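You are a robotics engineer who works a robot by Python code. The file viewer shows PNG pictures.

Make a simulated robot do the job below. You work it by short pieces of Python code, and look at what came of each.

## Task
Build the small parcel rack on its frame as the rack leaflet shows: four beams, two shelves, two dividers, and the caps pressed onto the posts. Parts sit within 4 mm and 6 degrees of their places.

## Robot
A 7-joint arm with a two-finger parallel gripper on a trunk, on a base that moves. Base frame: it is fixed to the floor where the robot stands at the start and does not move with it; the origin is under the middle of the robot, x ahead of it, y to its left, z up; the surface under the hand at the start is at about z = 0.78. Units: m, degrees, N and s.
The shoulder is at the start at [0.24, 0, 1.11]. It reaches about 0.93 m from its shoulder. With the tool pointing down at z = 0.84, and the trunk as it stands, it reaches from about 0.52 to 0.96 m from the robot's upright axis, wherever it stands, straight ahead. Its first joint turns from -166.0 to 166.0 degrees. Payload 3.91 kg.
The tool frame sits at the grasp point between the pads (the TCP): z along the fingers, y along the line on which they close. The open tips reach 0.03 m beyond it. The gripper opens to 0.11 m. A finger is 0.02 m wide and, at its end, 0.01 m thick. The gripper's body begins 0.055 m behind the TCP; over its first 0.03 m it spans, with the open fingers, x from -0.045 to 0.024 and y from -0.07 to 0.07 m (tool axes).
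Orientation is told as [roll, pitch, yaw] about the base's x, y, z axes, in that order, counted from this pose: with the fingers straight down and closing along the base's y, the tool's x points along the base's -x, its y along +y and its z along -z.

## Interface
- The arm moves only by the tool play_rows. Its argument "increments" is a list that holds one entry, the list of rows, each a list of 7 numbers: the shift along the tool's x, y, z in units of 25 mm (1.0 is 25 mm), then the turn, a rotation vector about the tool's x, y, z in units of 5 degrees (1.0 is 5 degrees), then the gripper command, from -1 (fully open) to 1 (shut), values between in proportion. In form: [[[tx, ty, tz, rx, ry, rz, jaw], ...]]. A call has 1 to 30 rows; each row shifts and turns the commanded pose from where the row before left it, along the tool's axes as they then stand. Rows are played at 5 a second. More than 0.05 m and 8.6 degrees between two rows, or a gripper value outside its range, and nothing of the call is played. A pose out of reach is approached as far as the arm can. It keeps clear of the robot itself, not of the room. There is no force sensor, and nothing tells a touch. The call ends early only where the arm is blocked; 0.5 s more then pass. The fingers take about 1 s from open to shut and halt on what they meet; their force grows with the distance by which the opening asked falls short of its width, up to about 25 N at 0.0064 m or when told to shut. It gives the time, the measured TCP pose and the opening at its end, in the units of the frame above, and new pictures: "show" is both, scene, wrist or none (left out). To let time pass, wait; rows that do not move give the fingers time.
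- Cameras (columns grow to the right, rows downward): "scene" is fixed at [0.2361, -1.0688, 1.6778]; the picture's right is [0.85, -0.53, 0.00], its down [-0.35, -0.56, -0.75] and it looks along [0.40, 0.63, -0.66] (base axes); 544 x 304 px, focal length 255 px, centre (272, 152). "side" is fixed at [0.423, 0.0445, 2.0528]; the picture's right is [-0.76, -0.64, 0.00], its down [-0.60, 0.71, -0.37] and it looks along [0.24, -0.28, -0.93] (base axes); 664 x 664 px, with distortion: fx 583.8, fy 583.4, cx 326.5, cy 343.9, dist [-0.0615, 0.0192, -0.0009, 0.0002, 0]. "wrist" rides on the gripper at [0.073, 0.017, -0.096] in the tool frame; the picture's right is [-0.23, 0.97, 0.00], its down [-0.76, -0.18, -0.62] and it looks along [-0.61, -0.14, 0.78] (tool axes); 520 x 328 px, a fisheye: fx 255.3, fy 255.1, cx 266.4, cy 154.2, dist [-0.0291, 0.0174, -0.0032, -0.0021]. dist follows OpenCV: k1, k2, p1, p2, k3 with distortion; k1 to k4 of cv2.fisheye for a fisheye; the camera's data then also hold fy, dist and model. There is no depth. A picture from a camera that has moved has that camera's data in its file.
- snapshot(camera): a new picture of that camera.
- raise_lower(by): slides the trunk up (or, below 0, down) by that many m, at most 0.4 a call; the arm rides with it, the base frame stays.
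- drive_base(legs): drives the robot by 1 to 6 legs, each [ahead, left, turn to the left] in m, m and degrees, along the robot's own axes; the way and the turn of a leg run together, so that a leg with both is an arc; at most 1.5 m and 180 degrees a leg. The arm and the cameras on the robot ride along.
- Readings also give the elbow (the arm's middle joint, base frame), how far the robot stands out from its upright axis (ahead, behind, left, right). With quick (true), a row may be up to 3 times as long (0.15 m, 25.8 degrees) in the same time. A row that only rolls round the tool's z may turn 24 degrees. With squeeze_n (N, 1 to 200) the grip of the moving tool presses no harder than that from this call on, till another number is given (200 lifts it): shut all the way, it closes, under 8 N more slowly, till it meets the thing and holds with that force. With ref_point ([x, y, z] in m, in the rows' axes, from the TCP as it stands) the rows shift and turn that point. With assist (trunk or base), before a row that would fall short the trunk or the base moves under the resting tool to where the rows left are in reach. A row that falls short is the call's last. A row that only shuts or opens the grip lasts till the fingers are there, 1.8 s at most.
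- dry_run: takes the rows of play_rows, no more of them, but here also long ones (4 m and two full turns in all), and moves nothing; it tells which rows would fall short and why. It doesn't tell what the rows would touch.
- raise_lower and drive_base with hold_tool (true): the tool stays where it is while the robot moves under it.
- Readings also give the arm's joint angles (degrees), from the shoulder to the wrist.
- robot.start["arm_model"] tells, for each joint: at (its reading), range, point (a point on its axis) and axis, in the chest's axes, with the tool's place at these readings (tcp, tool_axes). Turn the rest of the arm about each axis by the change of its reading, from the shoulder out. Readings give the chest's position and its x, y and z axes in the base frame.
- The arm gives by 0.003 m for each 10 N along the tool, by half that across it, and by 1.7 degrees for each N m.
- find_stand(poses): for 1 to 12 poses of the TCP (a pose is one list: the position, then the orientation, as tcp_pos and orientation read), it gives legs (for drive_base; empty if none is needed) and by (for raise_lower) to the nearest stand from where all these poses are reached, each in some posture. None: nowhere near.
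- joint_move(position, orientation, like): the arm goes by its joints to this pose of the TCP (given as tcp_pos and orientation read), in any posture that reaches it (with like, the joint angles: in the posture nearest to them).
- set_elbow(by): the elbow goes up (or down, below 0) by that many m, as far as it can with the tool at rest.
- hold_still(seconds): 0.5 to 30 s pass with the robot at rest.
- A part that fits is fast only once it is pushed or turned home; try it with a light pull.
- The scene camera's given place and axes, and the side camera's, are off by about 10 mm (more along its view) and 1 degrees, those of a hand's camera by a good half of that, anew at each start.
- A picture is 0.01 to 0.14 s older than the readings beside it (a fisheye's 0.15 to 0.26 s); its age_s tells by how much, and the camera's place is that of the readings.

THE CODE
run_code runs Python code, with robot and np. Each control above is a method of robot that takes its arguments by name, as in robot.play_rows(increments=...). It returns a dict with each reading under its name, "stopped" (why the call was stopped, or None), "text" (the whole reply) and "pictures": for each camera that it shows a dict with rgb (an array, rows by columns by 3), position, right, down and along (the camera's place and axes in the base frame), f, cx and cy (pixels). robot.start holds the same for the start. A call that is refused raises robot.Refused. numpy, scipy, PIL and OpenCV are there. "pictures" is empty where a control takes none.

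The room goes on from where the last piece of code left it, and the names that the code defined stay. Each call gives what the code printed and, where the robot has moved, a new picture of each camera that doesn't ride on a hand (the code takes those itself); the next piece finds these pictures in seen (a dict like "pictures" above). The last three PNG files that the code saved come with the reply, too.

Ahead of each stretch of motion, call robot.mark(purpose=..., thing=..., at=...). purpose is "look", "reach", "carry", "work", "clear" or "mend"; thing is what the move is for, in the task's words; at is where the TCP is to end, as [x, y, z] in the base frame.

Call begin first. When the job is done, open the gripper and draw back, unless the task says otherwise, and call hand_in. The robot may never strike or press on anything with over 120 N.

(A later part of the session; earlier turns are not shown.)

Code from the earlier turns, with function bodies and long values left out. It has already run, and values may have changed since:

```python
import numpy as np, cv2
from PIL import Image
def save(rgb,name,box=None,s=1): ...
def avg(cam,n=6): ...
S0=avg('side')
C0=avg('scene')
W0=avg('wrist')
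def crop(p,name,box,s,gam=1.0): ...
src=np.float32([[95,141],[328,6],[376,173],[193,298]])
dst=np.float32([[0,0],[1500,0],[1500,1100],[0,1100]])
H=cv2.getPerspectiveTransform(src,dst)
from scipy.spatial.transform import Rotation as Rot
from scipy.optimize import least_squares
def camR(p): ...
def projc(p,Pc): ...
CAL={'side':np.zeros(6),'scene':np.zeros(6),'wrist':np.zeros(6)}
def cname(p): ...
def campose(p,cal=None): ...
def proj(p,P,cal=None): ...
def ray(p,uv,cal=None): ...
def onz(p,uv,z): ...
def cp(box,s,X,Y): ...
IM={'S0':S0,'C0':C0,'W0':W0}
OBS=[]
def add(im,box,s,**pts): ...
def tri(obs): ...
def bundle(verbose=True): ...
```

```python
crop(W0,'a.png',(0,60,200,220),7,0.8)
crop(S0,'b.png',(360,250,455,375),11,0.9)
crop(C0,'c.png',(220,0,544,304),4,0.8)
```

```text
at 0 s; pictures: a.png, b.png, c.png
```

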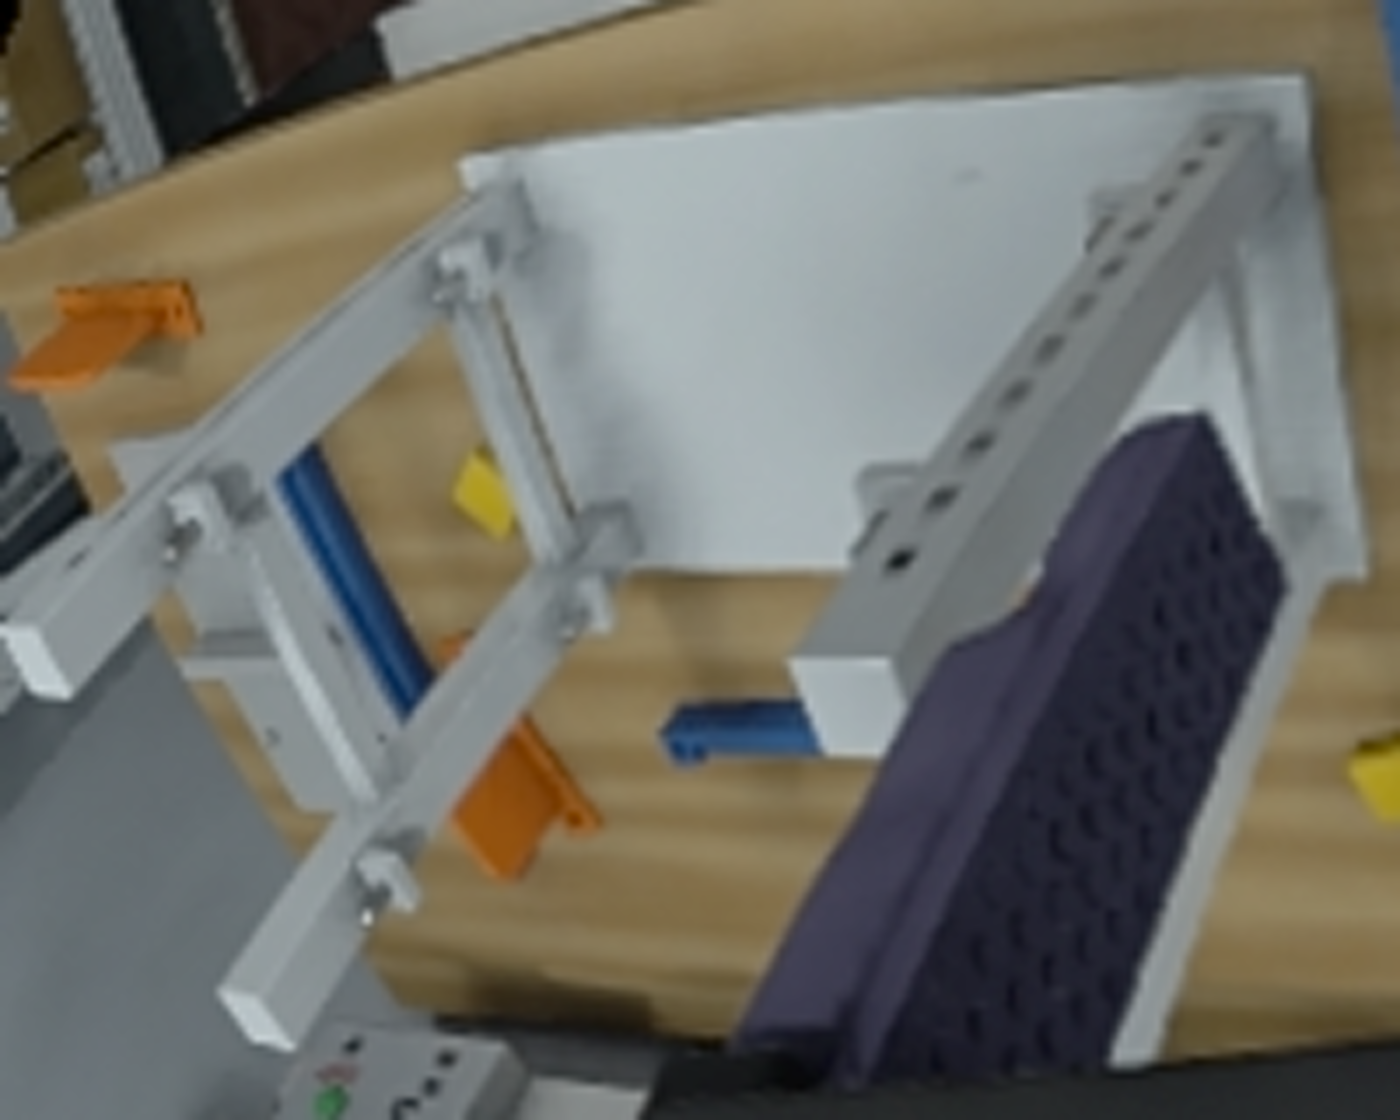

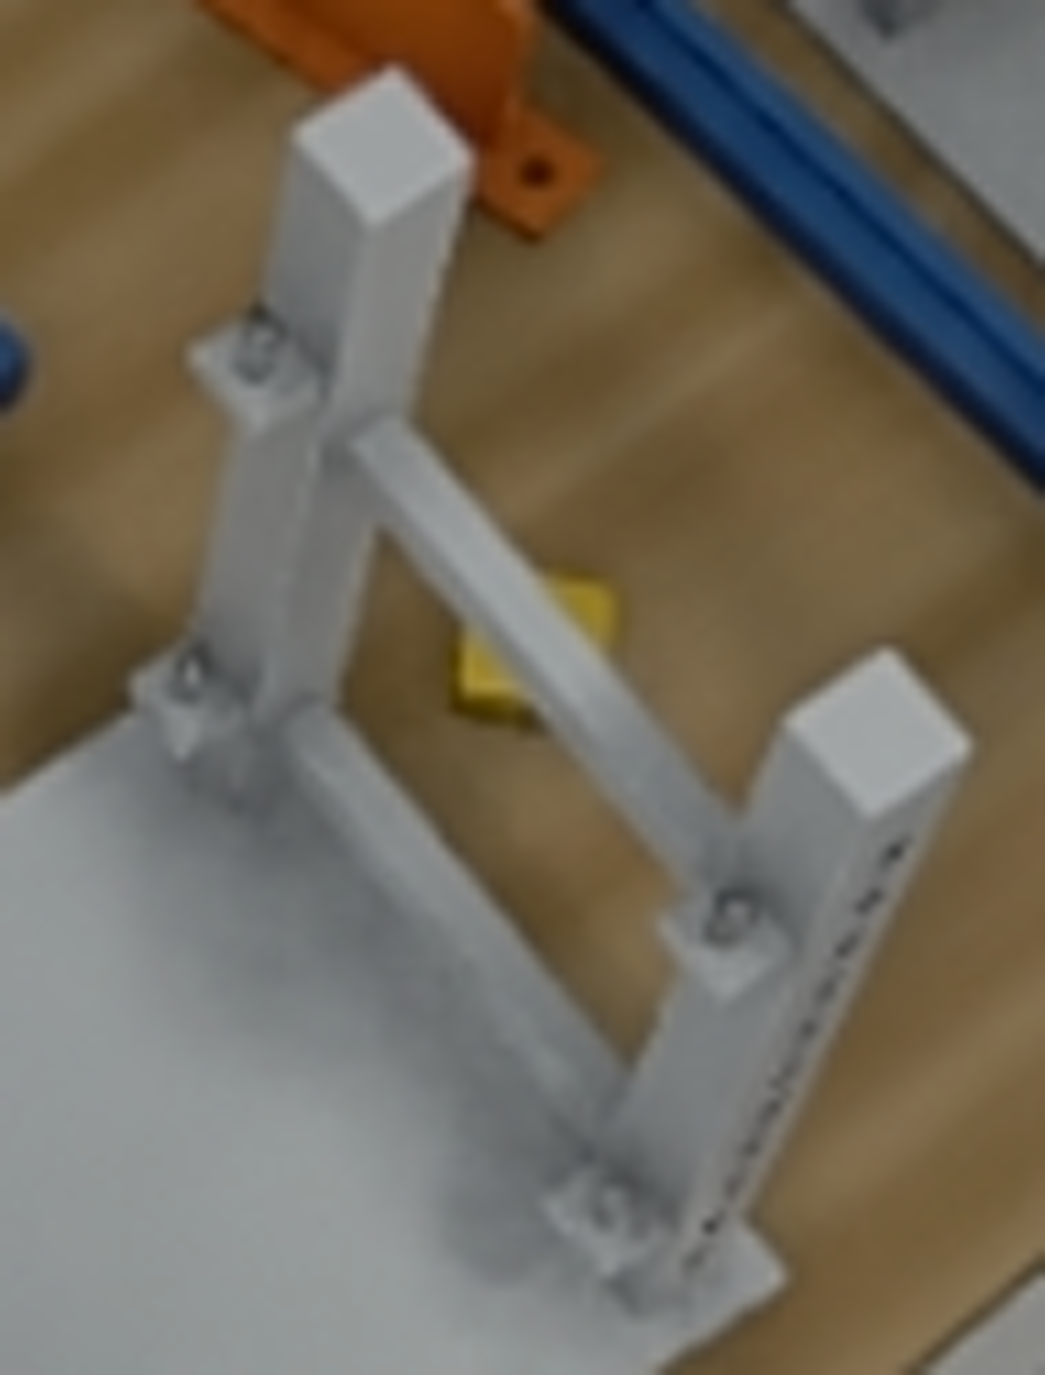

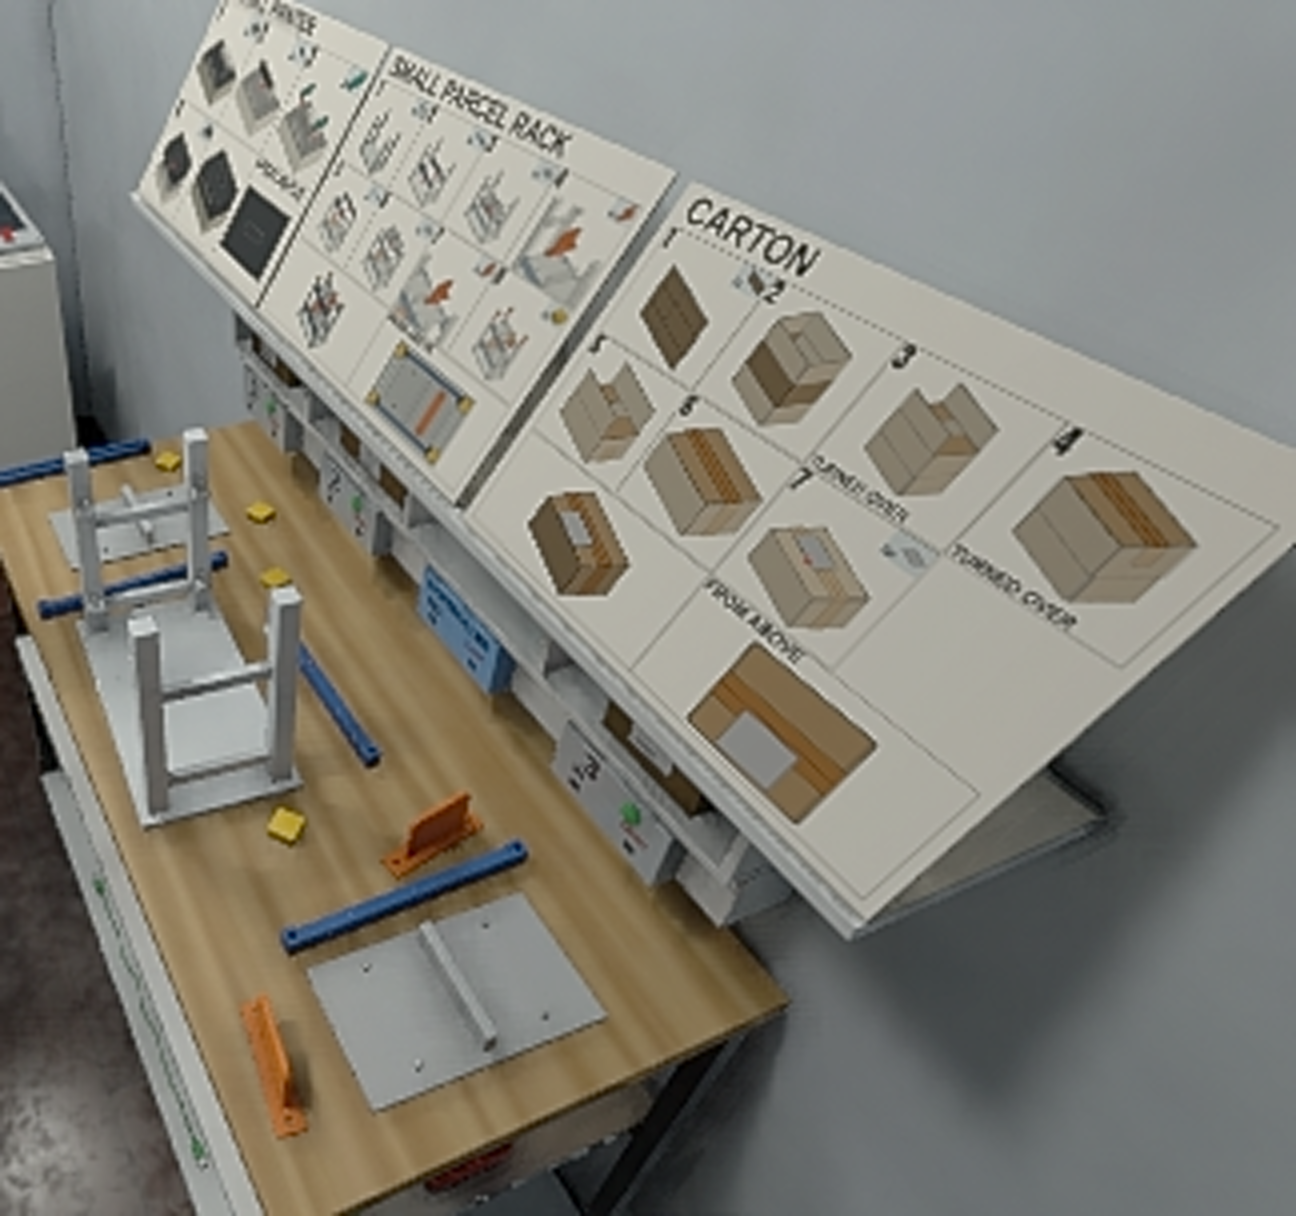

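```python
add('S0',(0,0),1,lTL=(95,141),lTR=(328,6),lBR=(376,173),lBL=(193,298),tabR=(556,278))
add('C0',(220,0),4,lTL=(390,45),lTR=(677,170),lBR=(457,503),lBL=(258,303))
add('W0',(0,60),7,t_mm=(35,662),t_pm=(257,1017),f_mm=(461,160),gu_mm=(172,550),gu_pm=(368,913),gl_mm=(442,292),gl_pm=(568,632),bB_m=(688,750),d1_m=(577,820),d2_p=(177,311),ku_pm=(420,897),kl_pm=(610,628))
add('S0',(360,250),11,gu_pm=(266,325),gu_mm=(740,905),gl_pm=(195,665),gl_mm=(612,1198),ku_pm=(187,355),kl_pm=(130,688))
P=bundle(False); print(CAL)
for n in P:
    if n[0] in 'lgkt' or n[:2] in('d1','d2','bB'): print(n,P[n],[(i,(proj(IM[i],P[n])[0]-uv).round(1).tolist()) for i,k,uv in OBS if k==n])
print('table',onz(S0,[(556,278),(179,592),(55,408),(428,156)],0.778))
print('blue box',onz(S0,[(289,257)],0.778), onz(C0,[cp((220,0),4,492,694)],0.778))
print('tray',tri([(S0,cp((50,150),2.5,1140,452)),(C0,(260,299))]))
```

```text
{'side': array([ 0.0029, -0.0003, -0.0031, -0.001 ,  0.0057,  0.0008]), 'scene': array([-0.0034, -0.001 , -0.0017,  0.0033, -0.0033,  0.0099]), 'wrist': array([ 0.0003,  0.0007,  0.0016, -0.0009,  0.0028, -0.0055])}
bB_m [ 0.7877 -0.521   0.7971] [('S0', [-0.1, -0.1]), ('C0', [0.2, -0.3]), ('W0', [-0.2, -0.8])]
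d1_m [ 0.7225 -0.6417  0.7843] [('S0', [-0.4, 0.0]), ('C0', [0.5, -0.2]), ('W0', [-15.5, -23.0])]
d2_m [ 0.4764 -0.7909  0.7838] [('S0', [-0.1, -0.1]), ('C0', [-0.2, 0.1])]
d2_p [ 0.5084 -0.6948  0.7882] [('S0', [0.1, 0.0]), ('W0', [0.1, 0.1])]
gl_mm [ 0.5516 -0.4241  0.8621] [('W0', [0.0, 0.0]), ('S0', [0.0, 0.0])]
gl_pm [ 0.6869 -0.4625  0.8622] [('W0', [0.1, 0.1]), ('S0', [0.1, 0.0])]
gu_mm [ 0.5519 -0.428   1.004 ] [('W0', [-0.0, -0.0]), ('S0', [-0.0, -0.0])]
gu_pm [ 0.6881 -0.4653  1.0043] [('W0', [0.0, 0.0]), ('S0', [0.0, 0.0])]
kl_pm [ 0.6969 -0.4551  0.8495] [('W0', [0.1, 0.1]), ('S0', [0.1, 0.0])]
ku_pm [ 0.6994 -0.4593  0.9871] [('W0', [0.3, 0.2]), ('S0', [0.3, 0.1])]
lBL [ 0.872  -0.1498  1.1673] [('S0', [-0.1, -0.1]), ('C0', [-0.4, 0.2])]
lBR [ 0.7994 -0.5609  1.1579] [('S0', [-0.1, -0.3]), ('C0', [-1.1, 0.3])]
lTL [ 1.0169 -0.1772  1.4231] [('S0', [0.0, 0.2]), ('C0', [0.8, -0.4])]
lTR [ 0.9435 -0.589   1.4212] [('S0', [-0.0, -0.1]), ('C0', [-0.1, 0.1])]
t_mm [ 0.5465 -0.4463  1.055 ] [('S0', [0.0, -0.1]), ('C0', [-0.1, -0.0]), ('W0', [0.1, -0.0])]
t_mp [ 0.6244 -0.1571  1.0518] [('S0', [0.1, 0.1]), ('C0', [0.5, -0.1])]
t_pm [ 0.6814 -0.4827  1.0548] [('S0', [0.1, 0.1]), ('C0', [0.2, -0.1]), ('W0', [0.0, 0.1])]
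t_pp [ 0.7593 -0.1935  1.0539] [('S0', [-0.0, -0.0]), ('C0', [-0.0, 0.0])]
tab [0.6228 0.2627 0.7757] [('S0', [-0.5, -0.1]), ('W0', [-0.3, -0.3]), ('C0', [-0.4, -0.3])]
table [[ 0.4184 -0.8566  0.778 ]
 [ 0.6228  0.2599  0.778 ]
 [ 1.1156  0.1686  0.778 ]
 [ 0.8862 -0.9534  0.778 ]]
blue box [ 0.966  -0.4709  0.778 ] [ 0.9799 -0.5153  0.778 ]
tray [ 0.4088 -0.7366  0.617 ]
at 0 s; pictures: none, as the robot has not moved
```

```python
OBS[:]=[o for o in OBS if not(o[0]=='W0' and o[1]=='d1_m')]
P=bundle(False)
def ortho(p,c,e1,e2,w,h,res=0.00025):
    u=(np.arange(int(w/res))+.5)*res-w/2; v=(np.arange(int(h/res))+.5)*res-h/2
    U,V=np.meshgrid(u,v)
    X=np.array(c)+U[...,None]*np.array(e1)+V[...,None]*np.array(e2)
    uv=proj(p,X.reshape(-1,3)).reshape(U.shape+(2,)).astype(np.float32)
    return cv2.remap(p['rgb'],uv[...,0],uv[...,1],cv2.INTER_CUBIC)
def gam(a,g=0.6): return (255*(a/255.)**g).astype(np.uint8)
P['bB_p']=onz(S0,[o[2] for o in OBS if o[1]=='bB_p'][0],0.798)
rows=[]
for b in ['bL1','bL2','bR','bB']:
    p0,p1=P[b+'_m'].copy(),P[b+'_p'].copy(); p0[2]=p1[2]=0.799
    e1=(p1-p0)/np.linalg.norm(p1-p0); e2=np.cross(e1,[0,0,1])
    print(b,(p0+p1)/2,np.degrees(np.arctan2(e1[1],e1[0])),np.linalg.norm(p1-p0),'down is',e2)
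    for im in ['S0','W0','C0']:
        if b in('bR',) and im=='W0': continue
        a=gam(ortho(IM[im],(p0+p1)/2,e1,e2,0.30,0.04)); cv2.putText(a,b+im,(0,15),0,0.5,(255,0,0)); rows.append(a)
Image.fromarray(np.vstack(rows[:6])).save('a.png');Image.fromarray(np.vstack(rows[6:])).save('b.png')
```

```text
bL1 [0.767  0.2117 0.799 ] -10.553148800328055 0.2576363980427676 down is [-0.1831 -0.9831  0.    ]
bL2 [ 0.7104 -0.1061  0.799 ] -8.677111025462104 0.25748919751373245 down is [-0.1509 -0.9886  0.    ]
bR [ 0.7023 -0.6813  0.799 ] -10.016940418710574 0.25898924804222934 down is [-0.1739 -0.9848  0.    ]
bB [ 0.8107 -0.3962  0.799 ] 79.50272627158958 0.25330185222744567 down is [ 0.9833 -0.1822  0.    ]
at 0 s; pictures: a.png, b.png
```

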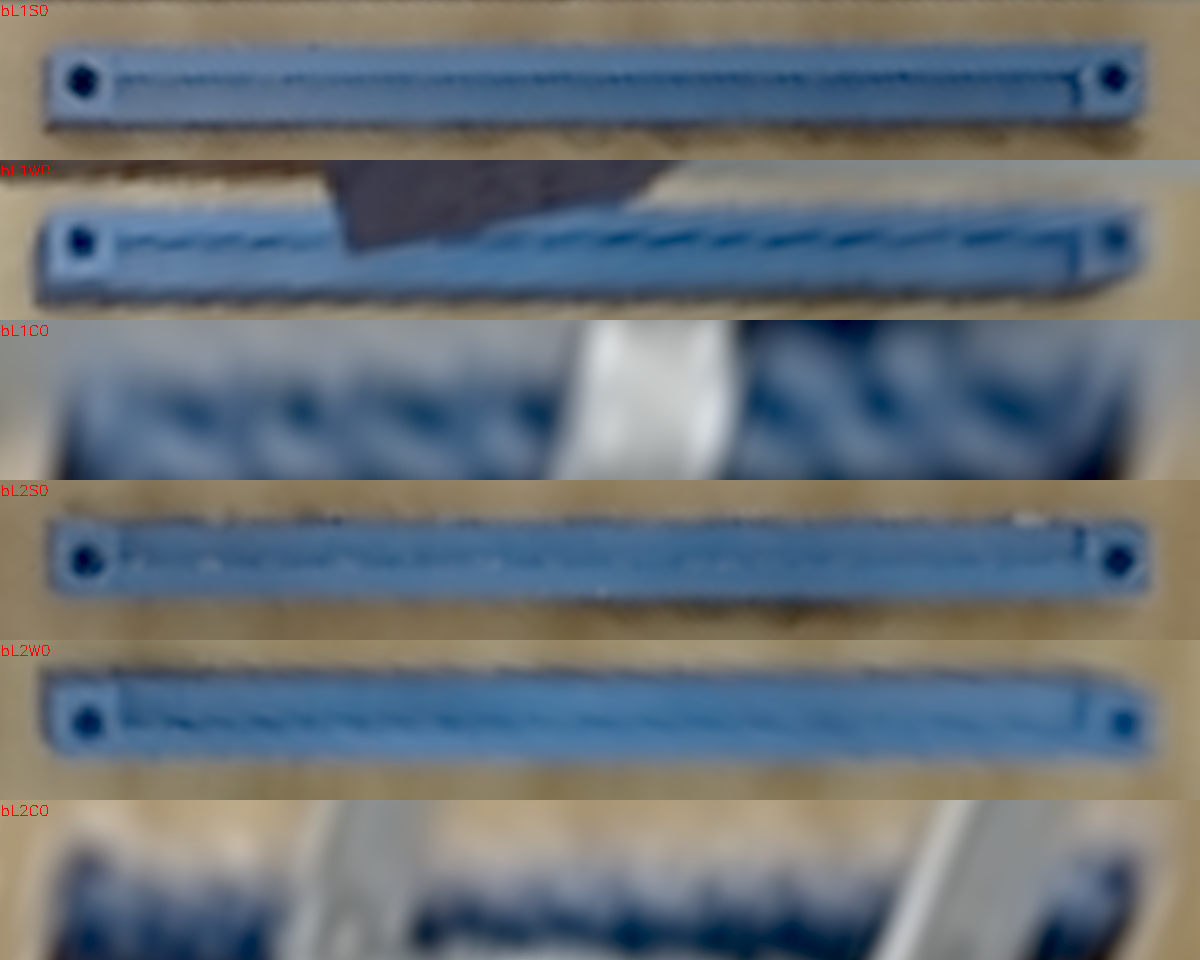

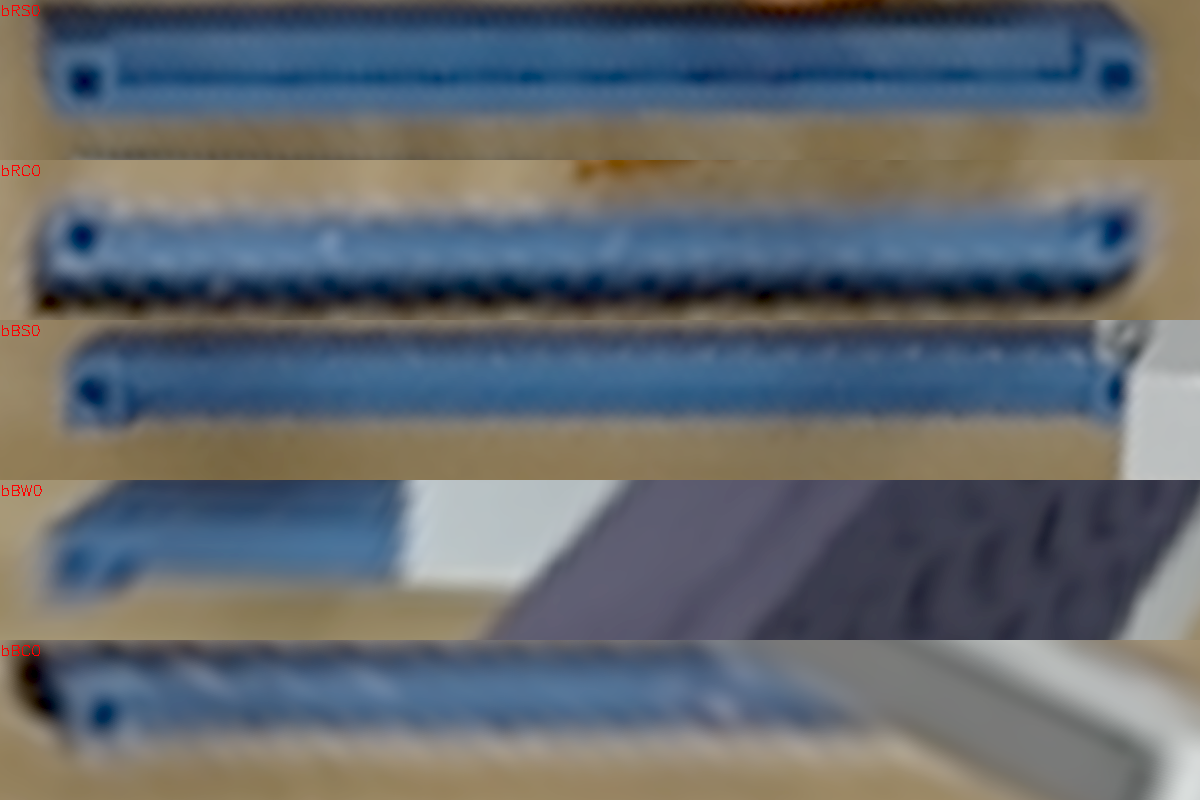

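```python
crop(C0,'a.png',(0,0,280,304),4.5,0.55)
crop(S0,'b.png',(170,330,664,664),2.8,0.55)
crop(C0,'c.png',(160,10,240,100),14,0.7)
tA=np.array([.985,-.174,0]); tB=np.array([.174,.985,0])
for n,o in dict(up_m=[(S0,cp((50,150),2.5,1140,452)),(W0,(55,62.5))],lo_m=[(S0,cp((50,150),2.5,1063,548)),(W0,(99,38))],up_p=[(C0,cp((200,90),6,147,418)),(W0,(326,21))],lo_p=[(C0,cp((200,90),6,183,622)),(W0,(308.5,8.5))]).items():
    X=tri(o); print(n,X,X@tA,X@tB)
print(onz(C0,[(130,257),(173,236),(186,276),(141,299)],0.0))
```

```text
up_m [ 0.443  -0.8272  0.462 ] 0.5802568902066899 -0.7377118954643479
lo_m [ 0.4465 -0.8336  0.0871] 0.5848405964399488 -0.7433958406699945
up_p [0.6362 0.2239 0.4665] 0.5877085610822428 0.331215348916069
lo_p [0.6345 0.2252 0.0969] 0.5858310897184246 0.3322812738645726
[[-0.1546  0.1674 -0.    ]
 [ 0.1395  0.1666  0.    ]
 [ 0.1284 -0.164   0.    ]
 [-0.1456 -0.15    0.    ]]
at 0 s; pictures: a.png, b.png, c.png
```

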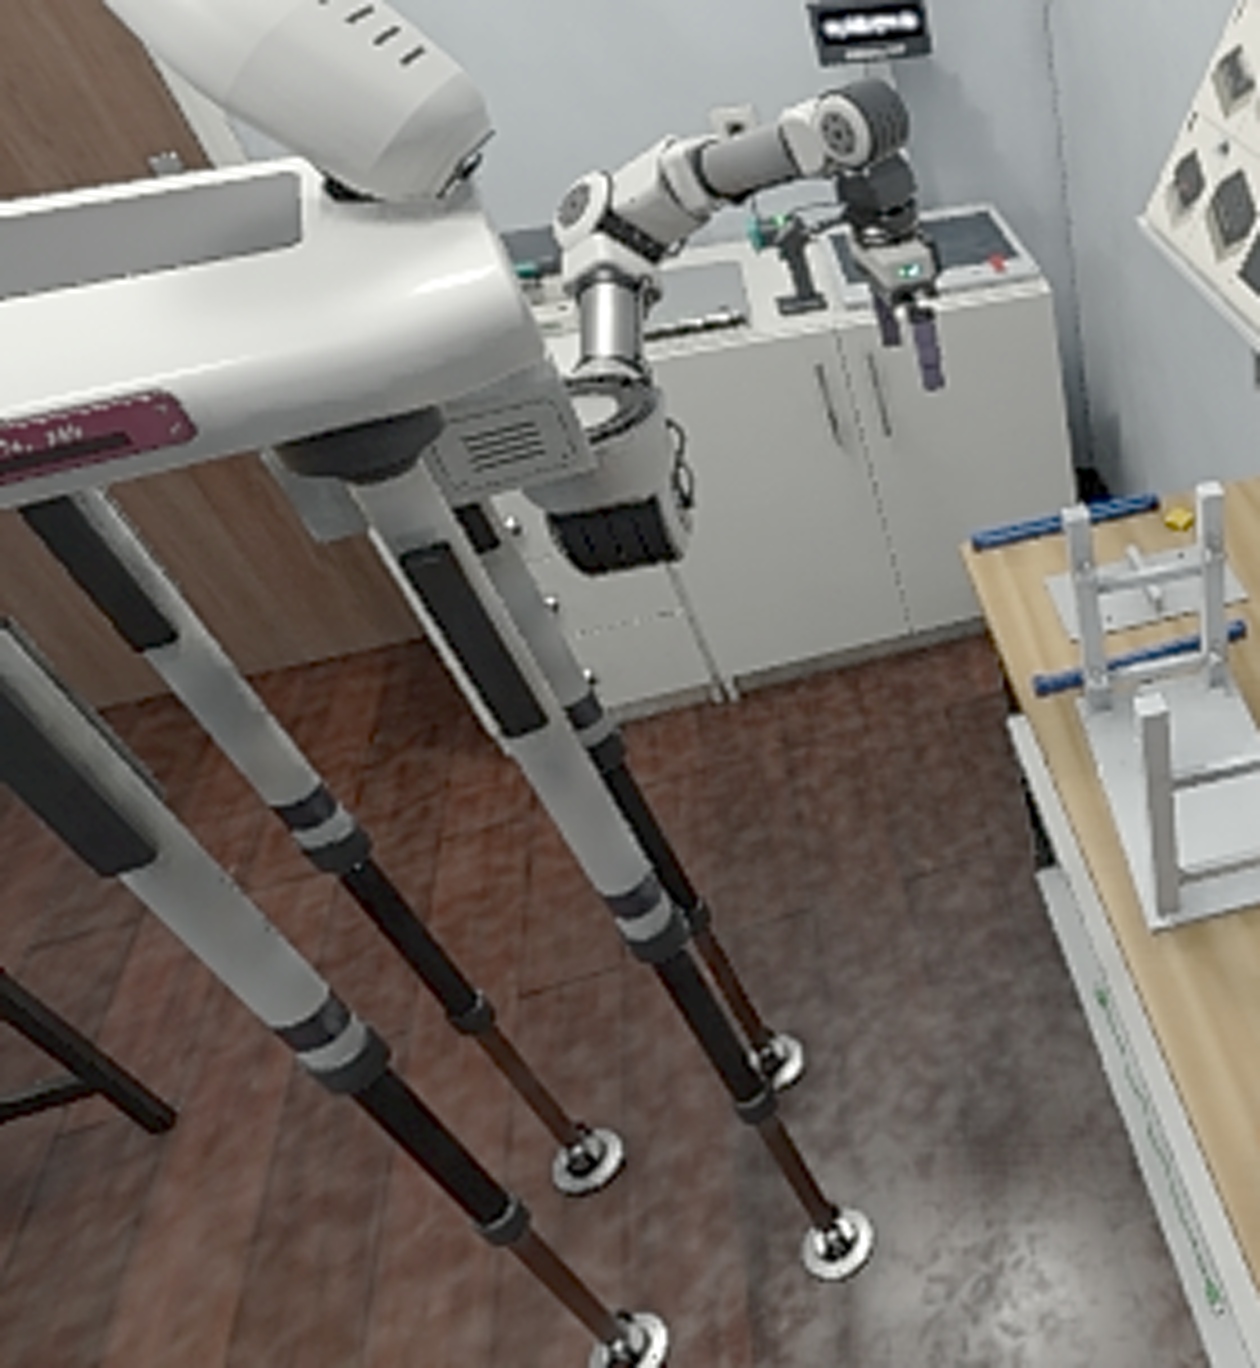

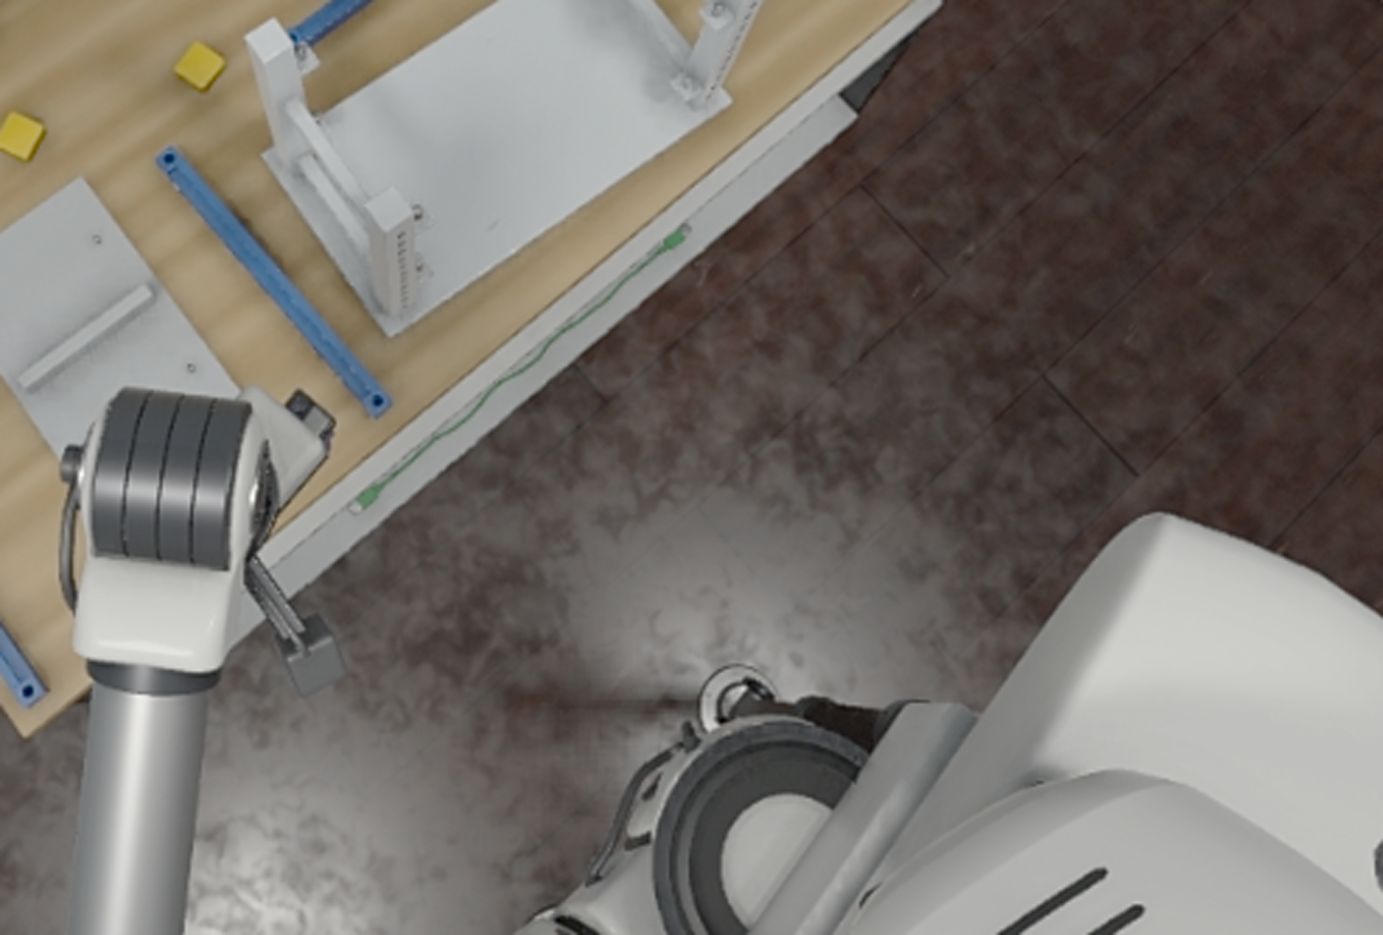

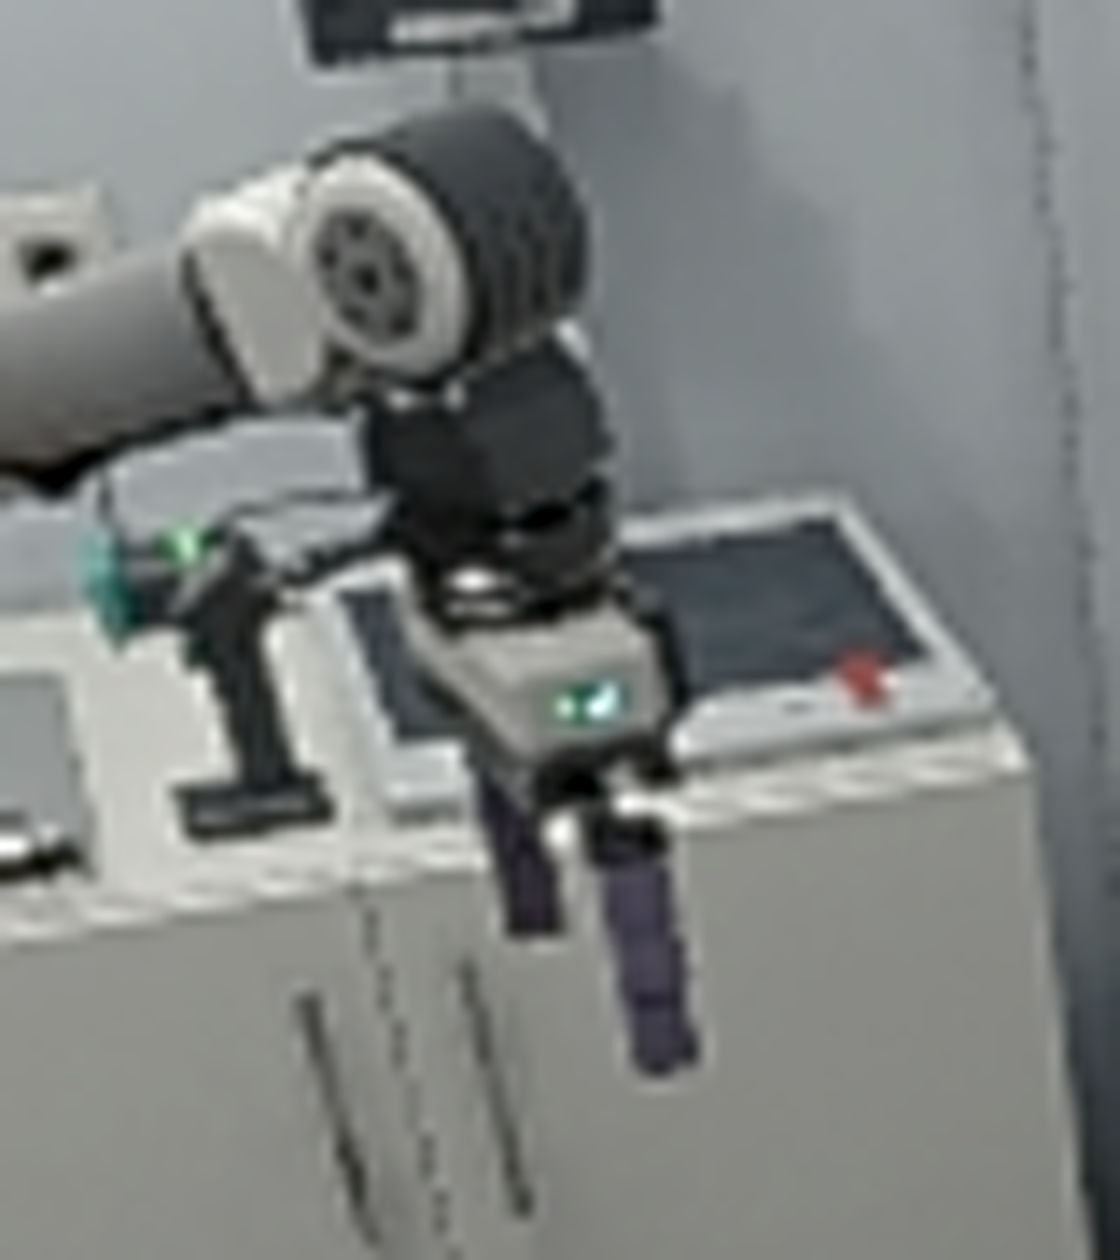

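```python
AM=robot.start['arm_model']
q_at=np.array(AM['at']); JP=np.array(AM['point']); JA=np.array(AM['axis']); JA/=np.linalg.norm(JA,axis=1)[:,None]; JR=np.array(AM['range'])
T0p=np.array(AM['tcp']); T0R=np.array(AM['tool_axes']).T
def fk(q,chest=np.zeros(3),CR=np.eye(3)):
    R=np.eye(3); t=np.zeros(3); pts=[]; axs=[]
    for i in range(7):
        pts.append(R@JP[i]+t); axs.append(R@JA[i])
        Ri=Rot.from_rotvec(JA[i]*np.radians(q[i]-q_at[i])).as_matrix()
        t=t+R@(JP[i]-Ri@JP[i]); R=R@Ri
    return chest+CR@(R@T0p+t), CR@R@T0R, chest+np.array(pts)@CR.T, np.array(axs)@CR.T
RD=np.diag([-1.,1,-1])
def Rori(o): return Rot.from_euler('xyz',o,degrees=True).as_matrix()@RD
def oriR(R): return Rot.from_matrix(R@RD).as_euler('xyz',degrees=True)
def Ryaw(y): return Rori([0,0,y])
def ik(p,R,q,chest,CR=np.eye(3),it=40):
    q=np.array(q,float)
    for k in range(it):
        pp,RR,pts,axs=fk(q,chest,CR)
        e=np.r_[p-pp,0.3*Rot.from_matrix(R@RR.T).as_rotvec()]
        if np.linalg.norm(e)<1e-5: break
        J=np.vstack([np.cross(axs,pp-pts).T,0.3*axs.T])
        free=np.ones(7,bool)
        for _ in range(3):
            Jf=J*free; dq=np.degrees(Jf.T@np.linalg.solve(Jf@Jf.T+1e-5*np.eye(6),e))
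            bad=((q>=JR[:,1]-1e-6)&(dq>0))|((q<=JR[:,0]+1e-6)&(dq<0))
            if not (bad&free).any(): break
            free&=~bad
        dq*=min(1,10/np.abs(dq).max()); q=np.clip(q+dq,JR[:,0],JR[:,1])
    return q,np.linalg.norm(e)
print(fk(q_at)[2])
T=dict(L2=([.710,-.106,.812],-9),backlo=([.72,-.338,.87],75),L1=([.767,.212,.812],-10),frontlo=([.585,-.302,.87],75),shL=([.785,.022,.82],79),shlo=([.653,-.32,.89],-15),D1=([.76,-.65,.84],80),R=([.70,-.68,.812],-10),frontup=([.585,-.302,1.09],75),shR=([.672,-.78,.82],79),D2=([.492,-.743,.84],-18),c1=([.902,.131,.812],20),c2=([.947,-.062,.812],0),c4=([.61,-.55,.812],0),capf=([.624,-.157,1.10],-15),capr=([.546,-.446,1.10],-15))
for base,head in [((0.10,-0.23),0),((0.12,-0.24),-10)]:
    CR=Rot.from_euler('z',head,degrees=True).as_matrix(); chest=np.r_[base,0]+CR@np.array([.14,0,1.11])
    q=q_at.copy(); print(base,head)
    for n,(p,y) in T.items():
        p0,R0,_,_=fk(q,chest,CR); y0=oriR(R0)[2]
        for s in np.linspace(0,1,15): q,e=ik(p0+(np.array(p)-p0)*s,Ryaw(y0+(y-y0)*s),q,chest,CR)
        print(n,q.round(0),round(e,4),fk(q,chest,CR)[2][3])
print(robot.find_stand(poses=[T[n][0]+[0,0,T[n][1]] for n in ['L1','backlo','frontlo','shR','D2','c1','c2','capf','capr','frontup','D1']]))
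# gripper body extents from the wrist picture
o,d=ray(W0,[(75,270),(485,215),(466,178),(90,217),(260,278),(260,198)])
R0=Rori(robot.start['orientation']); oc=R0.T@(o-np.array(robot.start['tcp_pos'])); dc=d@R0
print(oc); print(oc+dc*((0.024-oc[0])/dc[:,0])[:,None])
print((onz(S0,[cp((95,335),5.5,905,730),cp((95,335),5.5,1052,860),cp((95,335),5.5,1000,740),cp((95,335),5.5,1070,800)],1.1797+0.07)-np.array(robot.start['tcp_pos']))@R0)
print((onz(S0,[cp((95,335),5.5,950,1225),cp((95,335),5.5,1045,1180),cp((95,335),5.5,1090,1290),cp((95,335),5.5,1010,1340)],1.1797+0.12)-np.array(robot.start['tcp_pos']))@R0)
```

```text
[[0.1    0.     0.1   ]
 [0.1    0.     0.    ]
 [0.1232 0.0987 0.0372]
 [0.2034 0.3154 0.1438]
 [0.2839 0.2452 0.1994]
 [0.4131 0.0512 0.2744]
 [0.4132 0.0512 0.2044]]
(0.1, -0.23) 0
L2 [-81.  82. 101. 124. 103.  85. 145.] 0.0 [0.4274 0.1166 1.0542]
backlo [-47.  75.  88. 125. 101. 101.  29.] 0.0 [ 0.6034 -0.0006  1.016 ]
L1 [-102.   88.   95.   84.   99.   81.  172.] 0.2459 [0.3009 0.1293 1.0956]
frontlo [-59.  61.  90. 147. 105. 115.  20.] 0.0119 [0.5319 0.0207 0.9335]
shL [-80.  70.  85. 100. 110.  98.  84.] 0.0 [0.4332 0.0972 0.9871]
shlo [-53.  75.  87. 138.  98. 104. 111.] 0.0 [0.5787 0.025  1.0159]
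D1 [  6.  71.  77.  80. 111.  99.  18.] 0.0 [ 0.6779 -0.3003  1.0017]
R [  9.  74.  86.  84. 106.  92.  98.] 0.0 [ 0.6772 -0.319   1.014 ]
frontup [-48.  89.  51. 140.  59. 115.   6.] 0.0 [0.6032 0.0176 1.1264]
shR [27. 81. 90. 64. 98. 86. 10.] 0.0 [ 0.6425 -0.4207  1.0553]
D2 [26. 84. 94. 95. 96. 87. 77.] 0.0 [ 0.647  -0.4171  1.0702]
c1 [-59.  87. 101.  54.  86.  79. 166.] 0.0 [0.5534 0.0608 1.0828]
c2 [-49.  88. 101.  68.  88.  79. 161.] 0.0 [0.6016 0.0188 1.0874]
c4 [-10.  84. 101. 118. 100.  83.  70.] 0.0 [ 0.6983 -0.2029  1.068 ]
capf [-79.  94.  55. 133.  62. 112. 134.] 0.0 [0.4393 0.115  1.1543]
capr [-34. 122.  65. 132.  50.  85.  92.] 0.0 [ 0.6038 -0.089   1.3134]
(0.12, -0.24) -10
L2 [-99.  79.  99. 123. 104.  89. 154.] 0.0 [0.3944 0.0699 1.0338]
backlo [-66.  69.  86. 130. 104. 106.  34.] 0.0 [ 0.5723 -0.0209  0.9827]
L1 [-119.  101.  101.   82.   92.   69.  172.] 0.3533 [0.2727 0.065  1.1707]
frontlo [-81.  61.  90. 147. 104. 115.  31.] 0.033 [0.4941 0.0037 0.9355]
shL [-94.  69.  84.  96. 110.  98.  91.] 0.0 [0.4265 0.0509 0.9862]
shlo [-74.  73.  87. 142.  98. 105. 118.] 0.0 [0.5405 0.0127 1.0085]
D1 [-13.  68.  77.  92. 113. 103.  16.] 0.0 [ 0.6933 -0.3004  0.9798]
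R [-10.  72.  88.  96. 107.  94.  95.] 0.0 [ 0.6995 -0.3186  1.0017]
frontup [-70.  89.  48. 143.  55. 115.  14.] 0.0 [0.561  0.0162 1.1246]
shR [ 7. 83. 94. 80. 96. 85.  3.] 0.0 [ 0.687  -0.4205  1.0628]
D2 [ 10.  86.  97. 107.  96.  85.  71.] 0.0 [ 0.6817 -0.4374  1.0829]
c1 [-71.  88. 105.  48.  81.  77. 172.] 0.0143 [0.5606 0.0162 1.0897]
c2 [-64.  85.  97.  68.  92.  81. 166.] 0.0 [ 0.5934 -0.0109  1.0731]
c4 [-29.  78. 100. 128. 106.  90.  70.] 0.0 [ 0.6988 -0.1995  1.0274]
capf [-97.  91.  54. 133.  63. 115. 143.] 0.0 [0.4031 0.0759 1.1383]
capr [-58. 123.  57. 139.  45.  83.  96.] 0.0 [ 0.5752 -0.0858  1.3212]
{'stopped': None, 'text': 'legs: [[0.15, -0.075, 0.0], [0.0, 0.0, -30.0]]\nby: -0.2', 'legs': [[0.15, -0.075, 0.0], [0.0, 0.0, -30.0]], 'by': -0.2, 'pictures': {}}
[ 0.0717  0.0177 -0.096 ]
[[ 0.024  -0.0531 -0.0749]
 [ 0.024   0.0592 -0.0722]
 [ 0.024   0.0605 -0.0597]
 [ 0.024  -0.058  -0.053 ]
 [ 0.024   0.0055 -0.0748]
 [ 0.024   0.0051 -0.0525]]
[[-0.0246 -0.0557 -0.07  ]
 [ 0.0247 -0.0553 -0.07  ]
 [-0.0047 -0.0692 -0.07  ]
 [ 0.0185 -0.0692 -0.07  ]]
[[ 0.0669  0.023  -0.12  ]
 [ 0.0768  0.0021 -0.12  ]
 [ 0.0998  0.0133 -0.12  ]
 [ 0.0932  0.0326 -0.12  ]]
at 0 s; pictures: scene, side
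```

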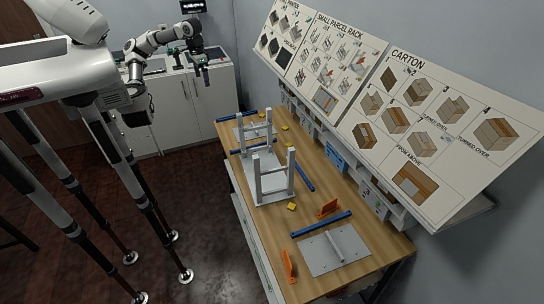

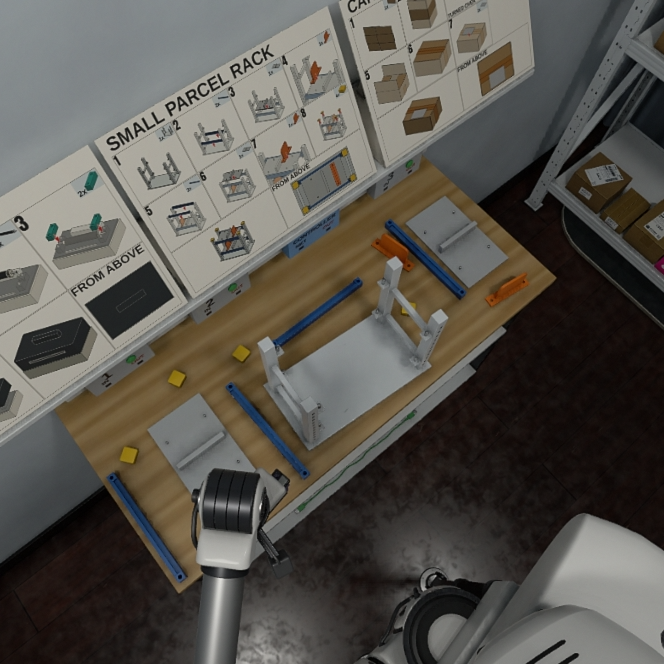

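```python
import pickle,time
LOG=[]
ST={'r':robot.start}
def rd(r):
    ST['r']=r
    print('t',r['t'],'tcp',r['tcp_pos'],'ori',r['orientation'],'w',r['grip_width'],'| q',r['joint angles'],'elbow',r['elbow'],'chest',r['chest position'],'stopped:',r['stopped'])
    return r
def wshot(name,n=5):
    p=avg('wrist',n); p['tcp']=np.array(ST['r']['tcp_pos']); p['ori']=np.array(ST['r']['orientation']); p['gw']=ST['r']['grip_width']; IM[name]=p; return p
W0['tcp']=np.array(robot.start['tcp_pos']); W0['ori']=np.array(robot.start['orientation']); W0['gw']=0.11
robot.mark(purpose='reach',thing='first beam',at=[0.71,-0.106,0.812])
r=rd(robot.drive_base(legs=[[0.075,-0.215,0]])); print(r['text'])
W1=wshot('W1')
r=rd(robot.raise_lower(by=0.05)); print(r['text'])
W2=wshot('W2')
crop(W1,'a.png',(0,0,520,230),2.8,0.8);crop(W2,'b.png',(0,0,520,230),2.8,0.8)
```

```text
t 2.4 tcp [0.6267, -0.1625, 1.18] ori [0.0, 0.0, -0.4] w 0.1099 | q [-76.8, 110.2, 53.7, 120.3, 52.6, 107.8, 123.7] elbow [0.4195, 0.1022, 1.2542] chest [0.2121, -0.2125, 1.1104] stopped: None
t: 2.4
tcp_pos: [0.6267, -0.1625, 1.18]
orientation: [0.0, 0.0, -0.4]
grip_width: 0.1099
joint angles: [-76.8, 110.2, 53.7, 120.3, 52.6, 107.8, 123.7]
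elbow: [0.4195, 0.1022, 1.2542]
trunk travel left (down, up): [-0.625, 0.057]
robot x, y, heading: [0.0719, -0.213, -0.5]
stands out: [0.603, 0.34, 0.387, 0.34]
chest position: [0.2121, -0.2125, 1.1104]
chest axes: [[1.0, -0.0067, 0.0003], [0.0067, 1.0, -0.0003], [-0.0003, 0.0003, 1.0]]
t 3.6 tcp [0.6278, -0.1643, 1.2294] ori [0.0, 0.0, -0.4] w 0.1099 | q [-76.7, 109.9, 53.7, 120.5, 52.8, 107.8, 123.6] elbow [0.4181, 0.1008, 1.305] chest [0.212, -0.2129, 1.1615] stopped: None
t: 3.6
tcp_pos: [0.6278, -0.1643, 1.2294]
orientation: [0.0, 0.0, -0.4]
grip_width: 0.1099
joint angles: [-76.7, 109.9, 53.7, 120.5, 52.8, 107.8, 123.6]
elbow: [0.4181, 0.1008, 1.305]
trunk travel left (down, up): [-0.675, 0.007]
robot x, y, heading: [0.072, -0.2134, -0.5]
stands out: [0.604, 0.34, 0.387, 0.34]
chest position: [0.212, -0.2129, 1.1615]
chest axes: [[1.0, -0.0068, -0.0002], [0.0068, 1.0, -0.0001], [0.0002, 0.0001, 1.0]]
at 4 s; pictures: scene, side, a.png, b.png
```

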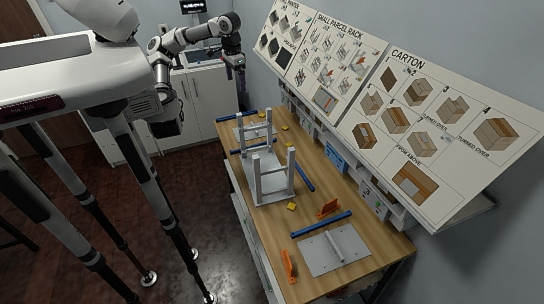

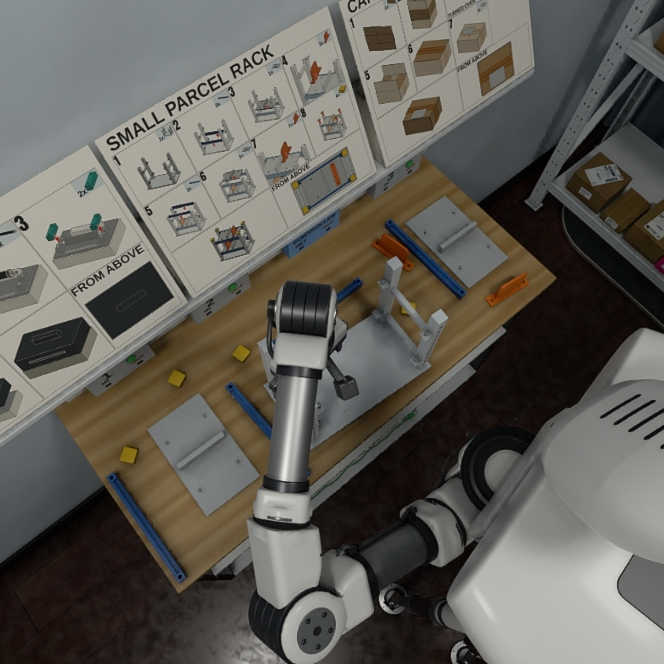

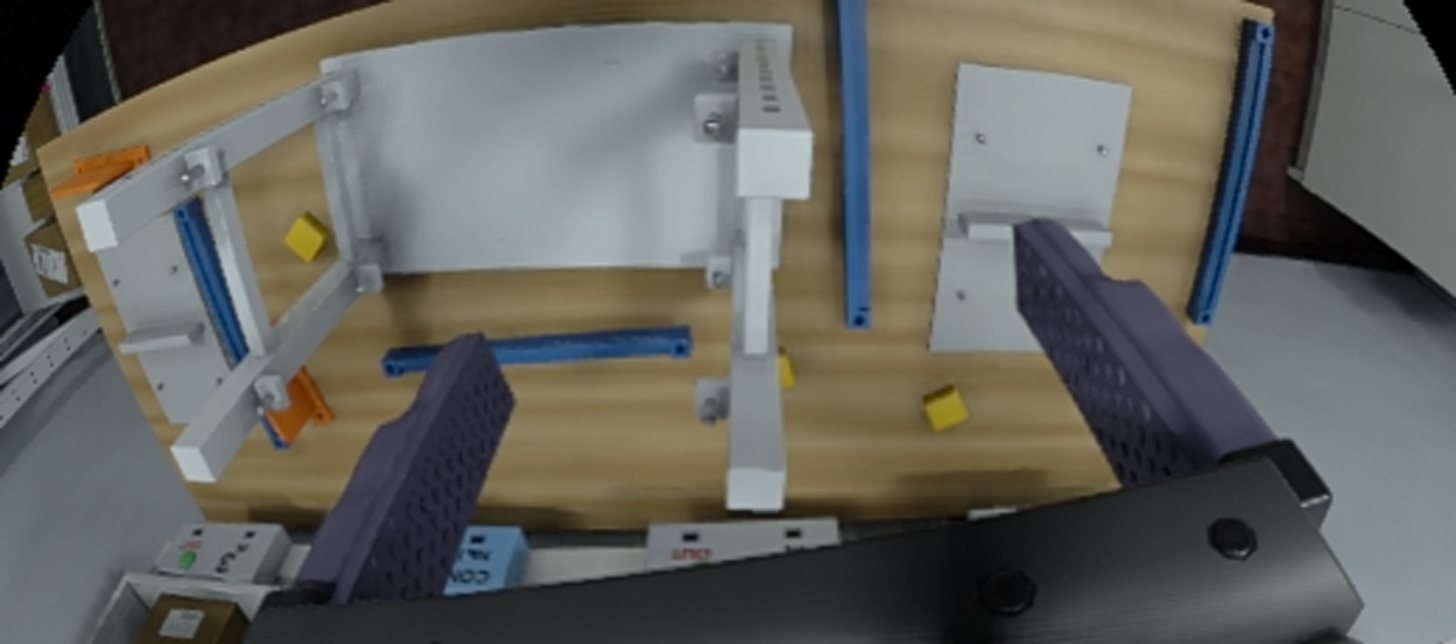

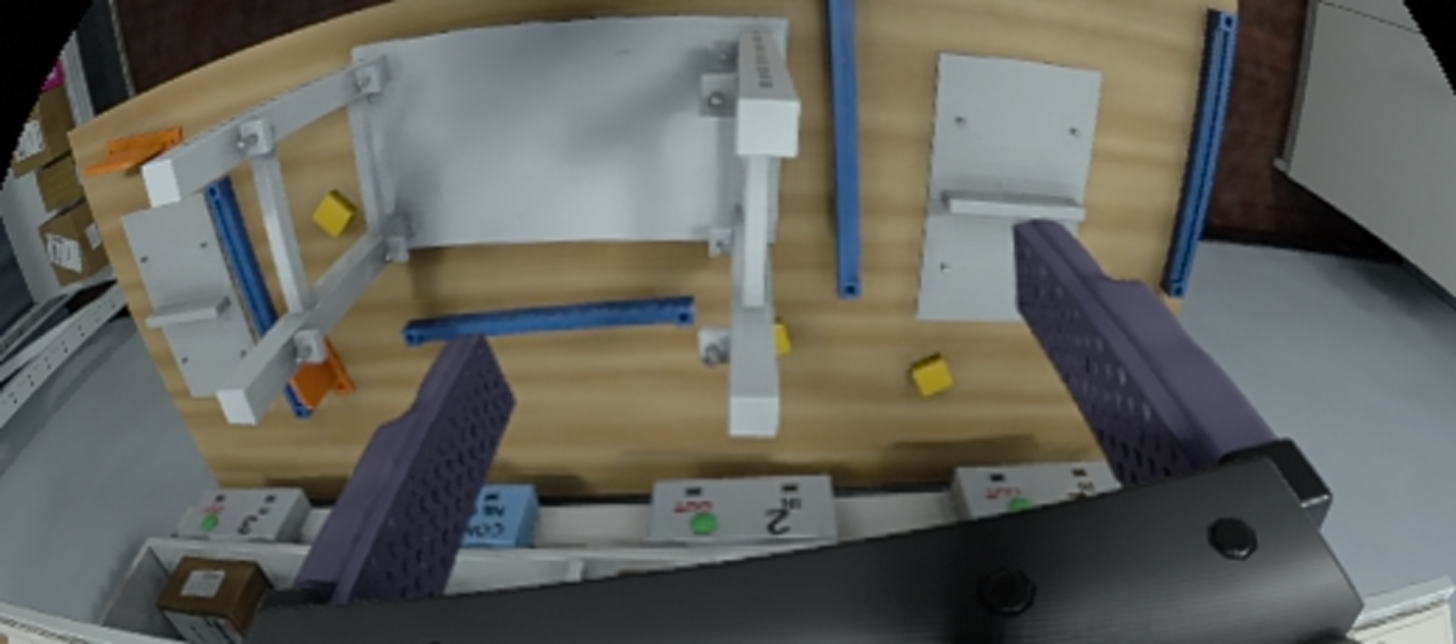

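```python
S1=avg('side'); IM['S1']=S1
crop(W1,'a.png',(235,0,315,190),8,1.1)
crop(W1,'b.png',(15,15,150,180),9,1.1)
crop(W2,'c.png',(235,0,315,165),9,1.1)
```

```text
at 4 s; pictures: a.png, b.png, c.png
```

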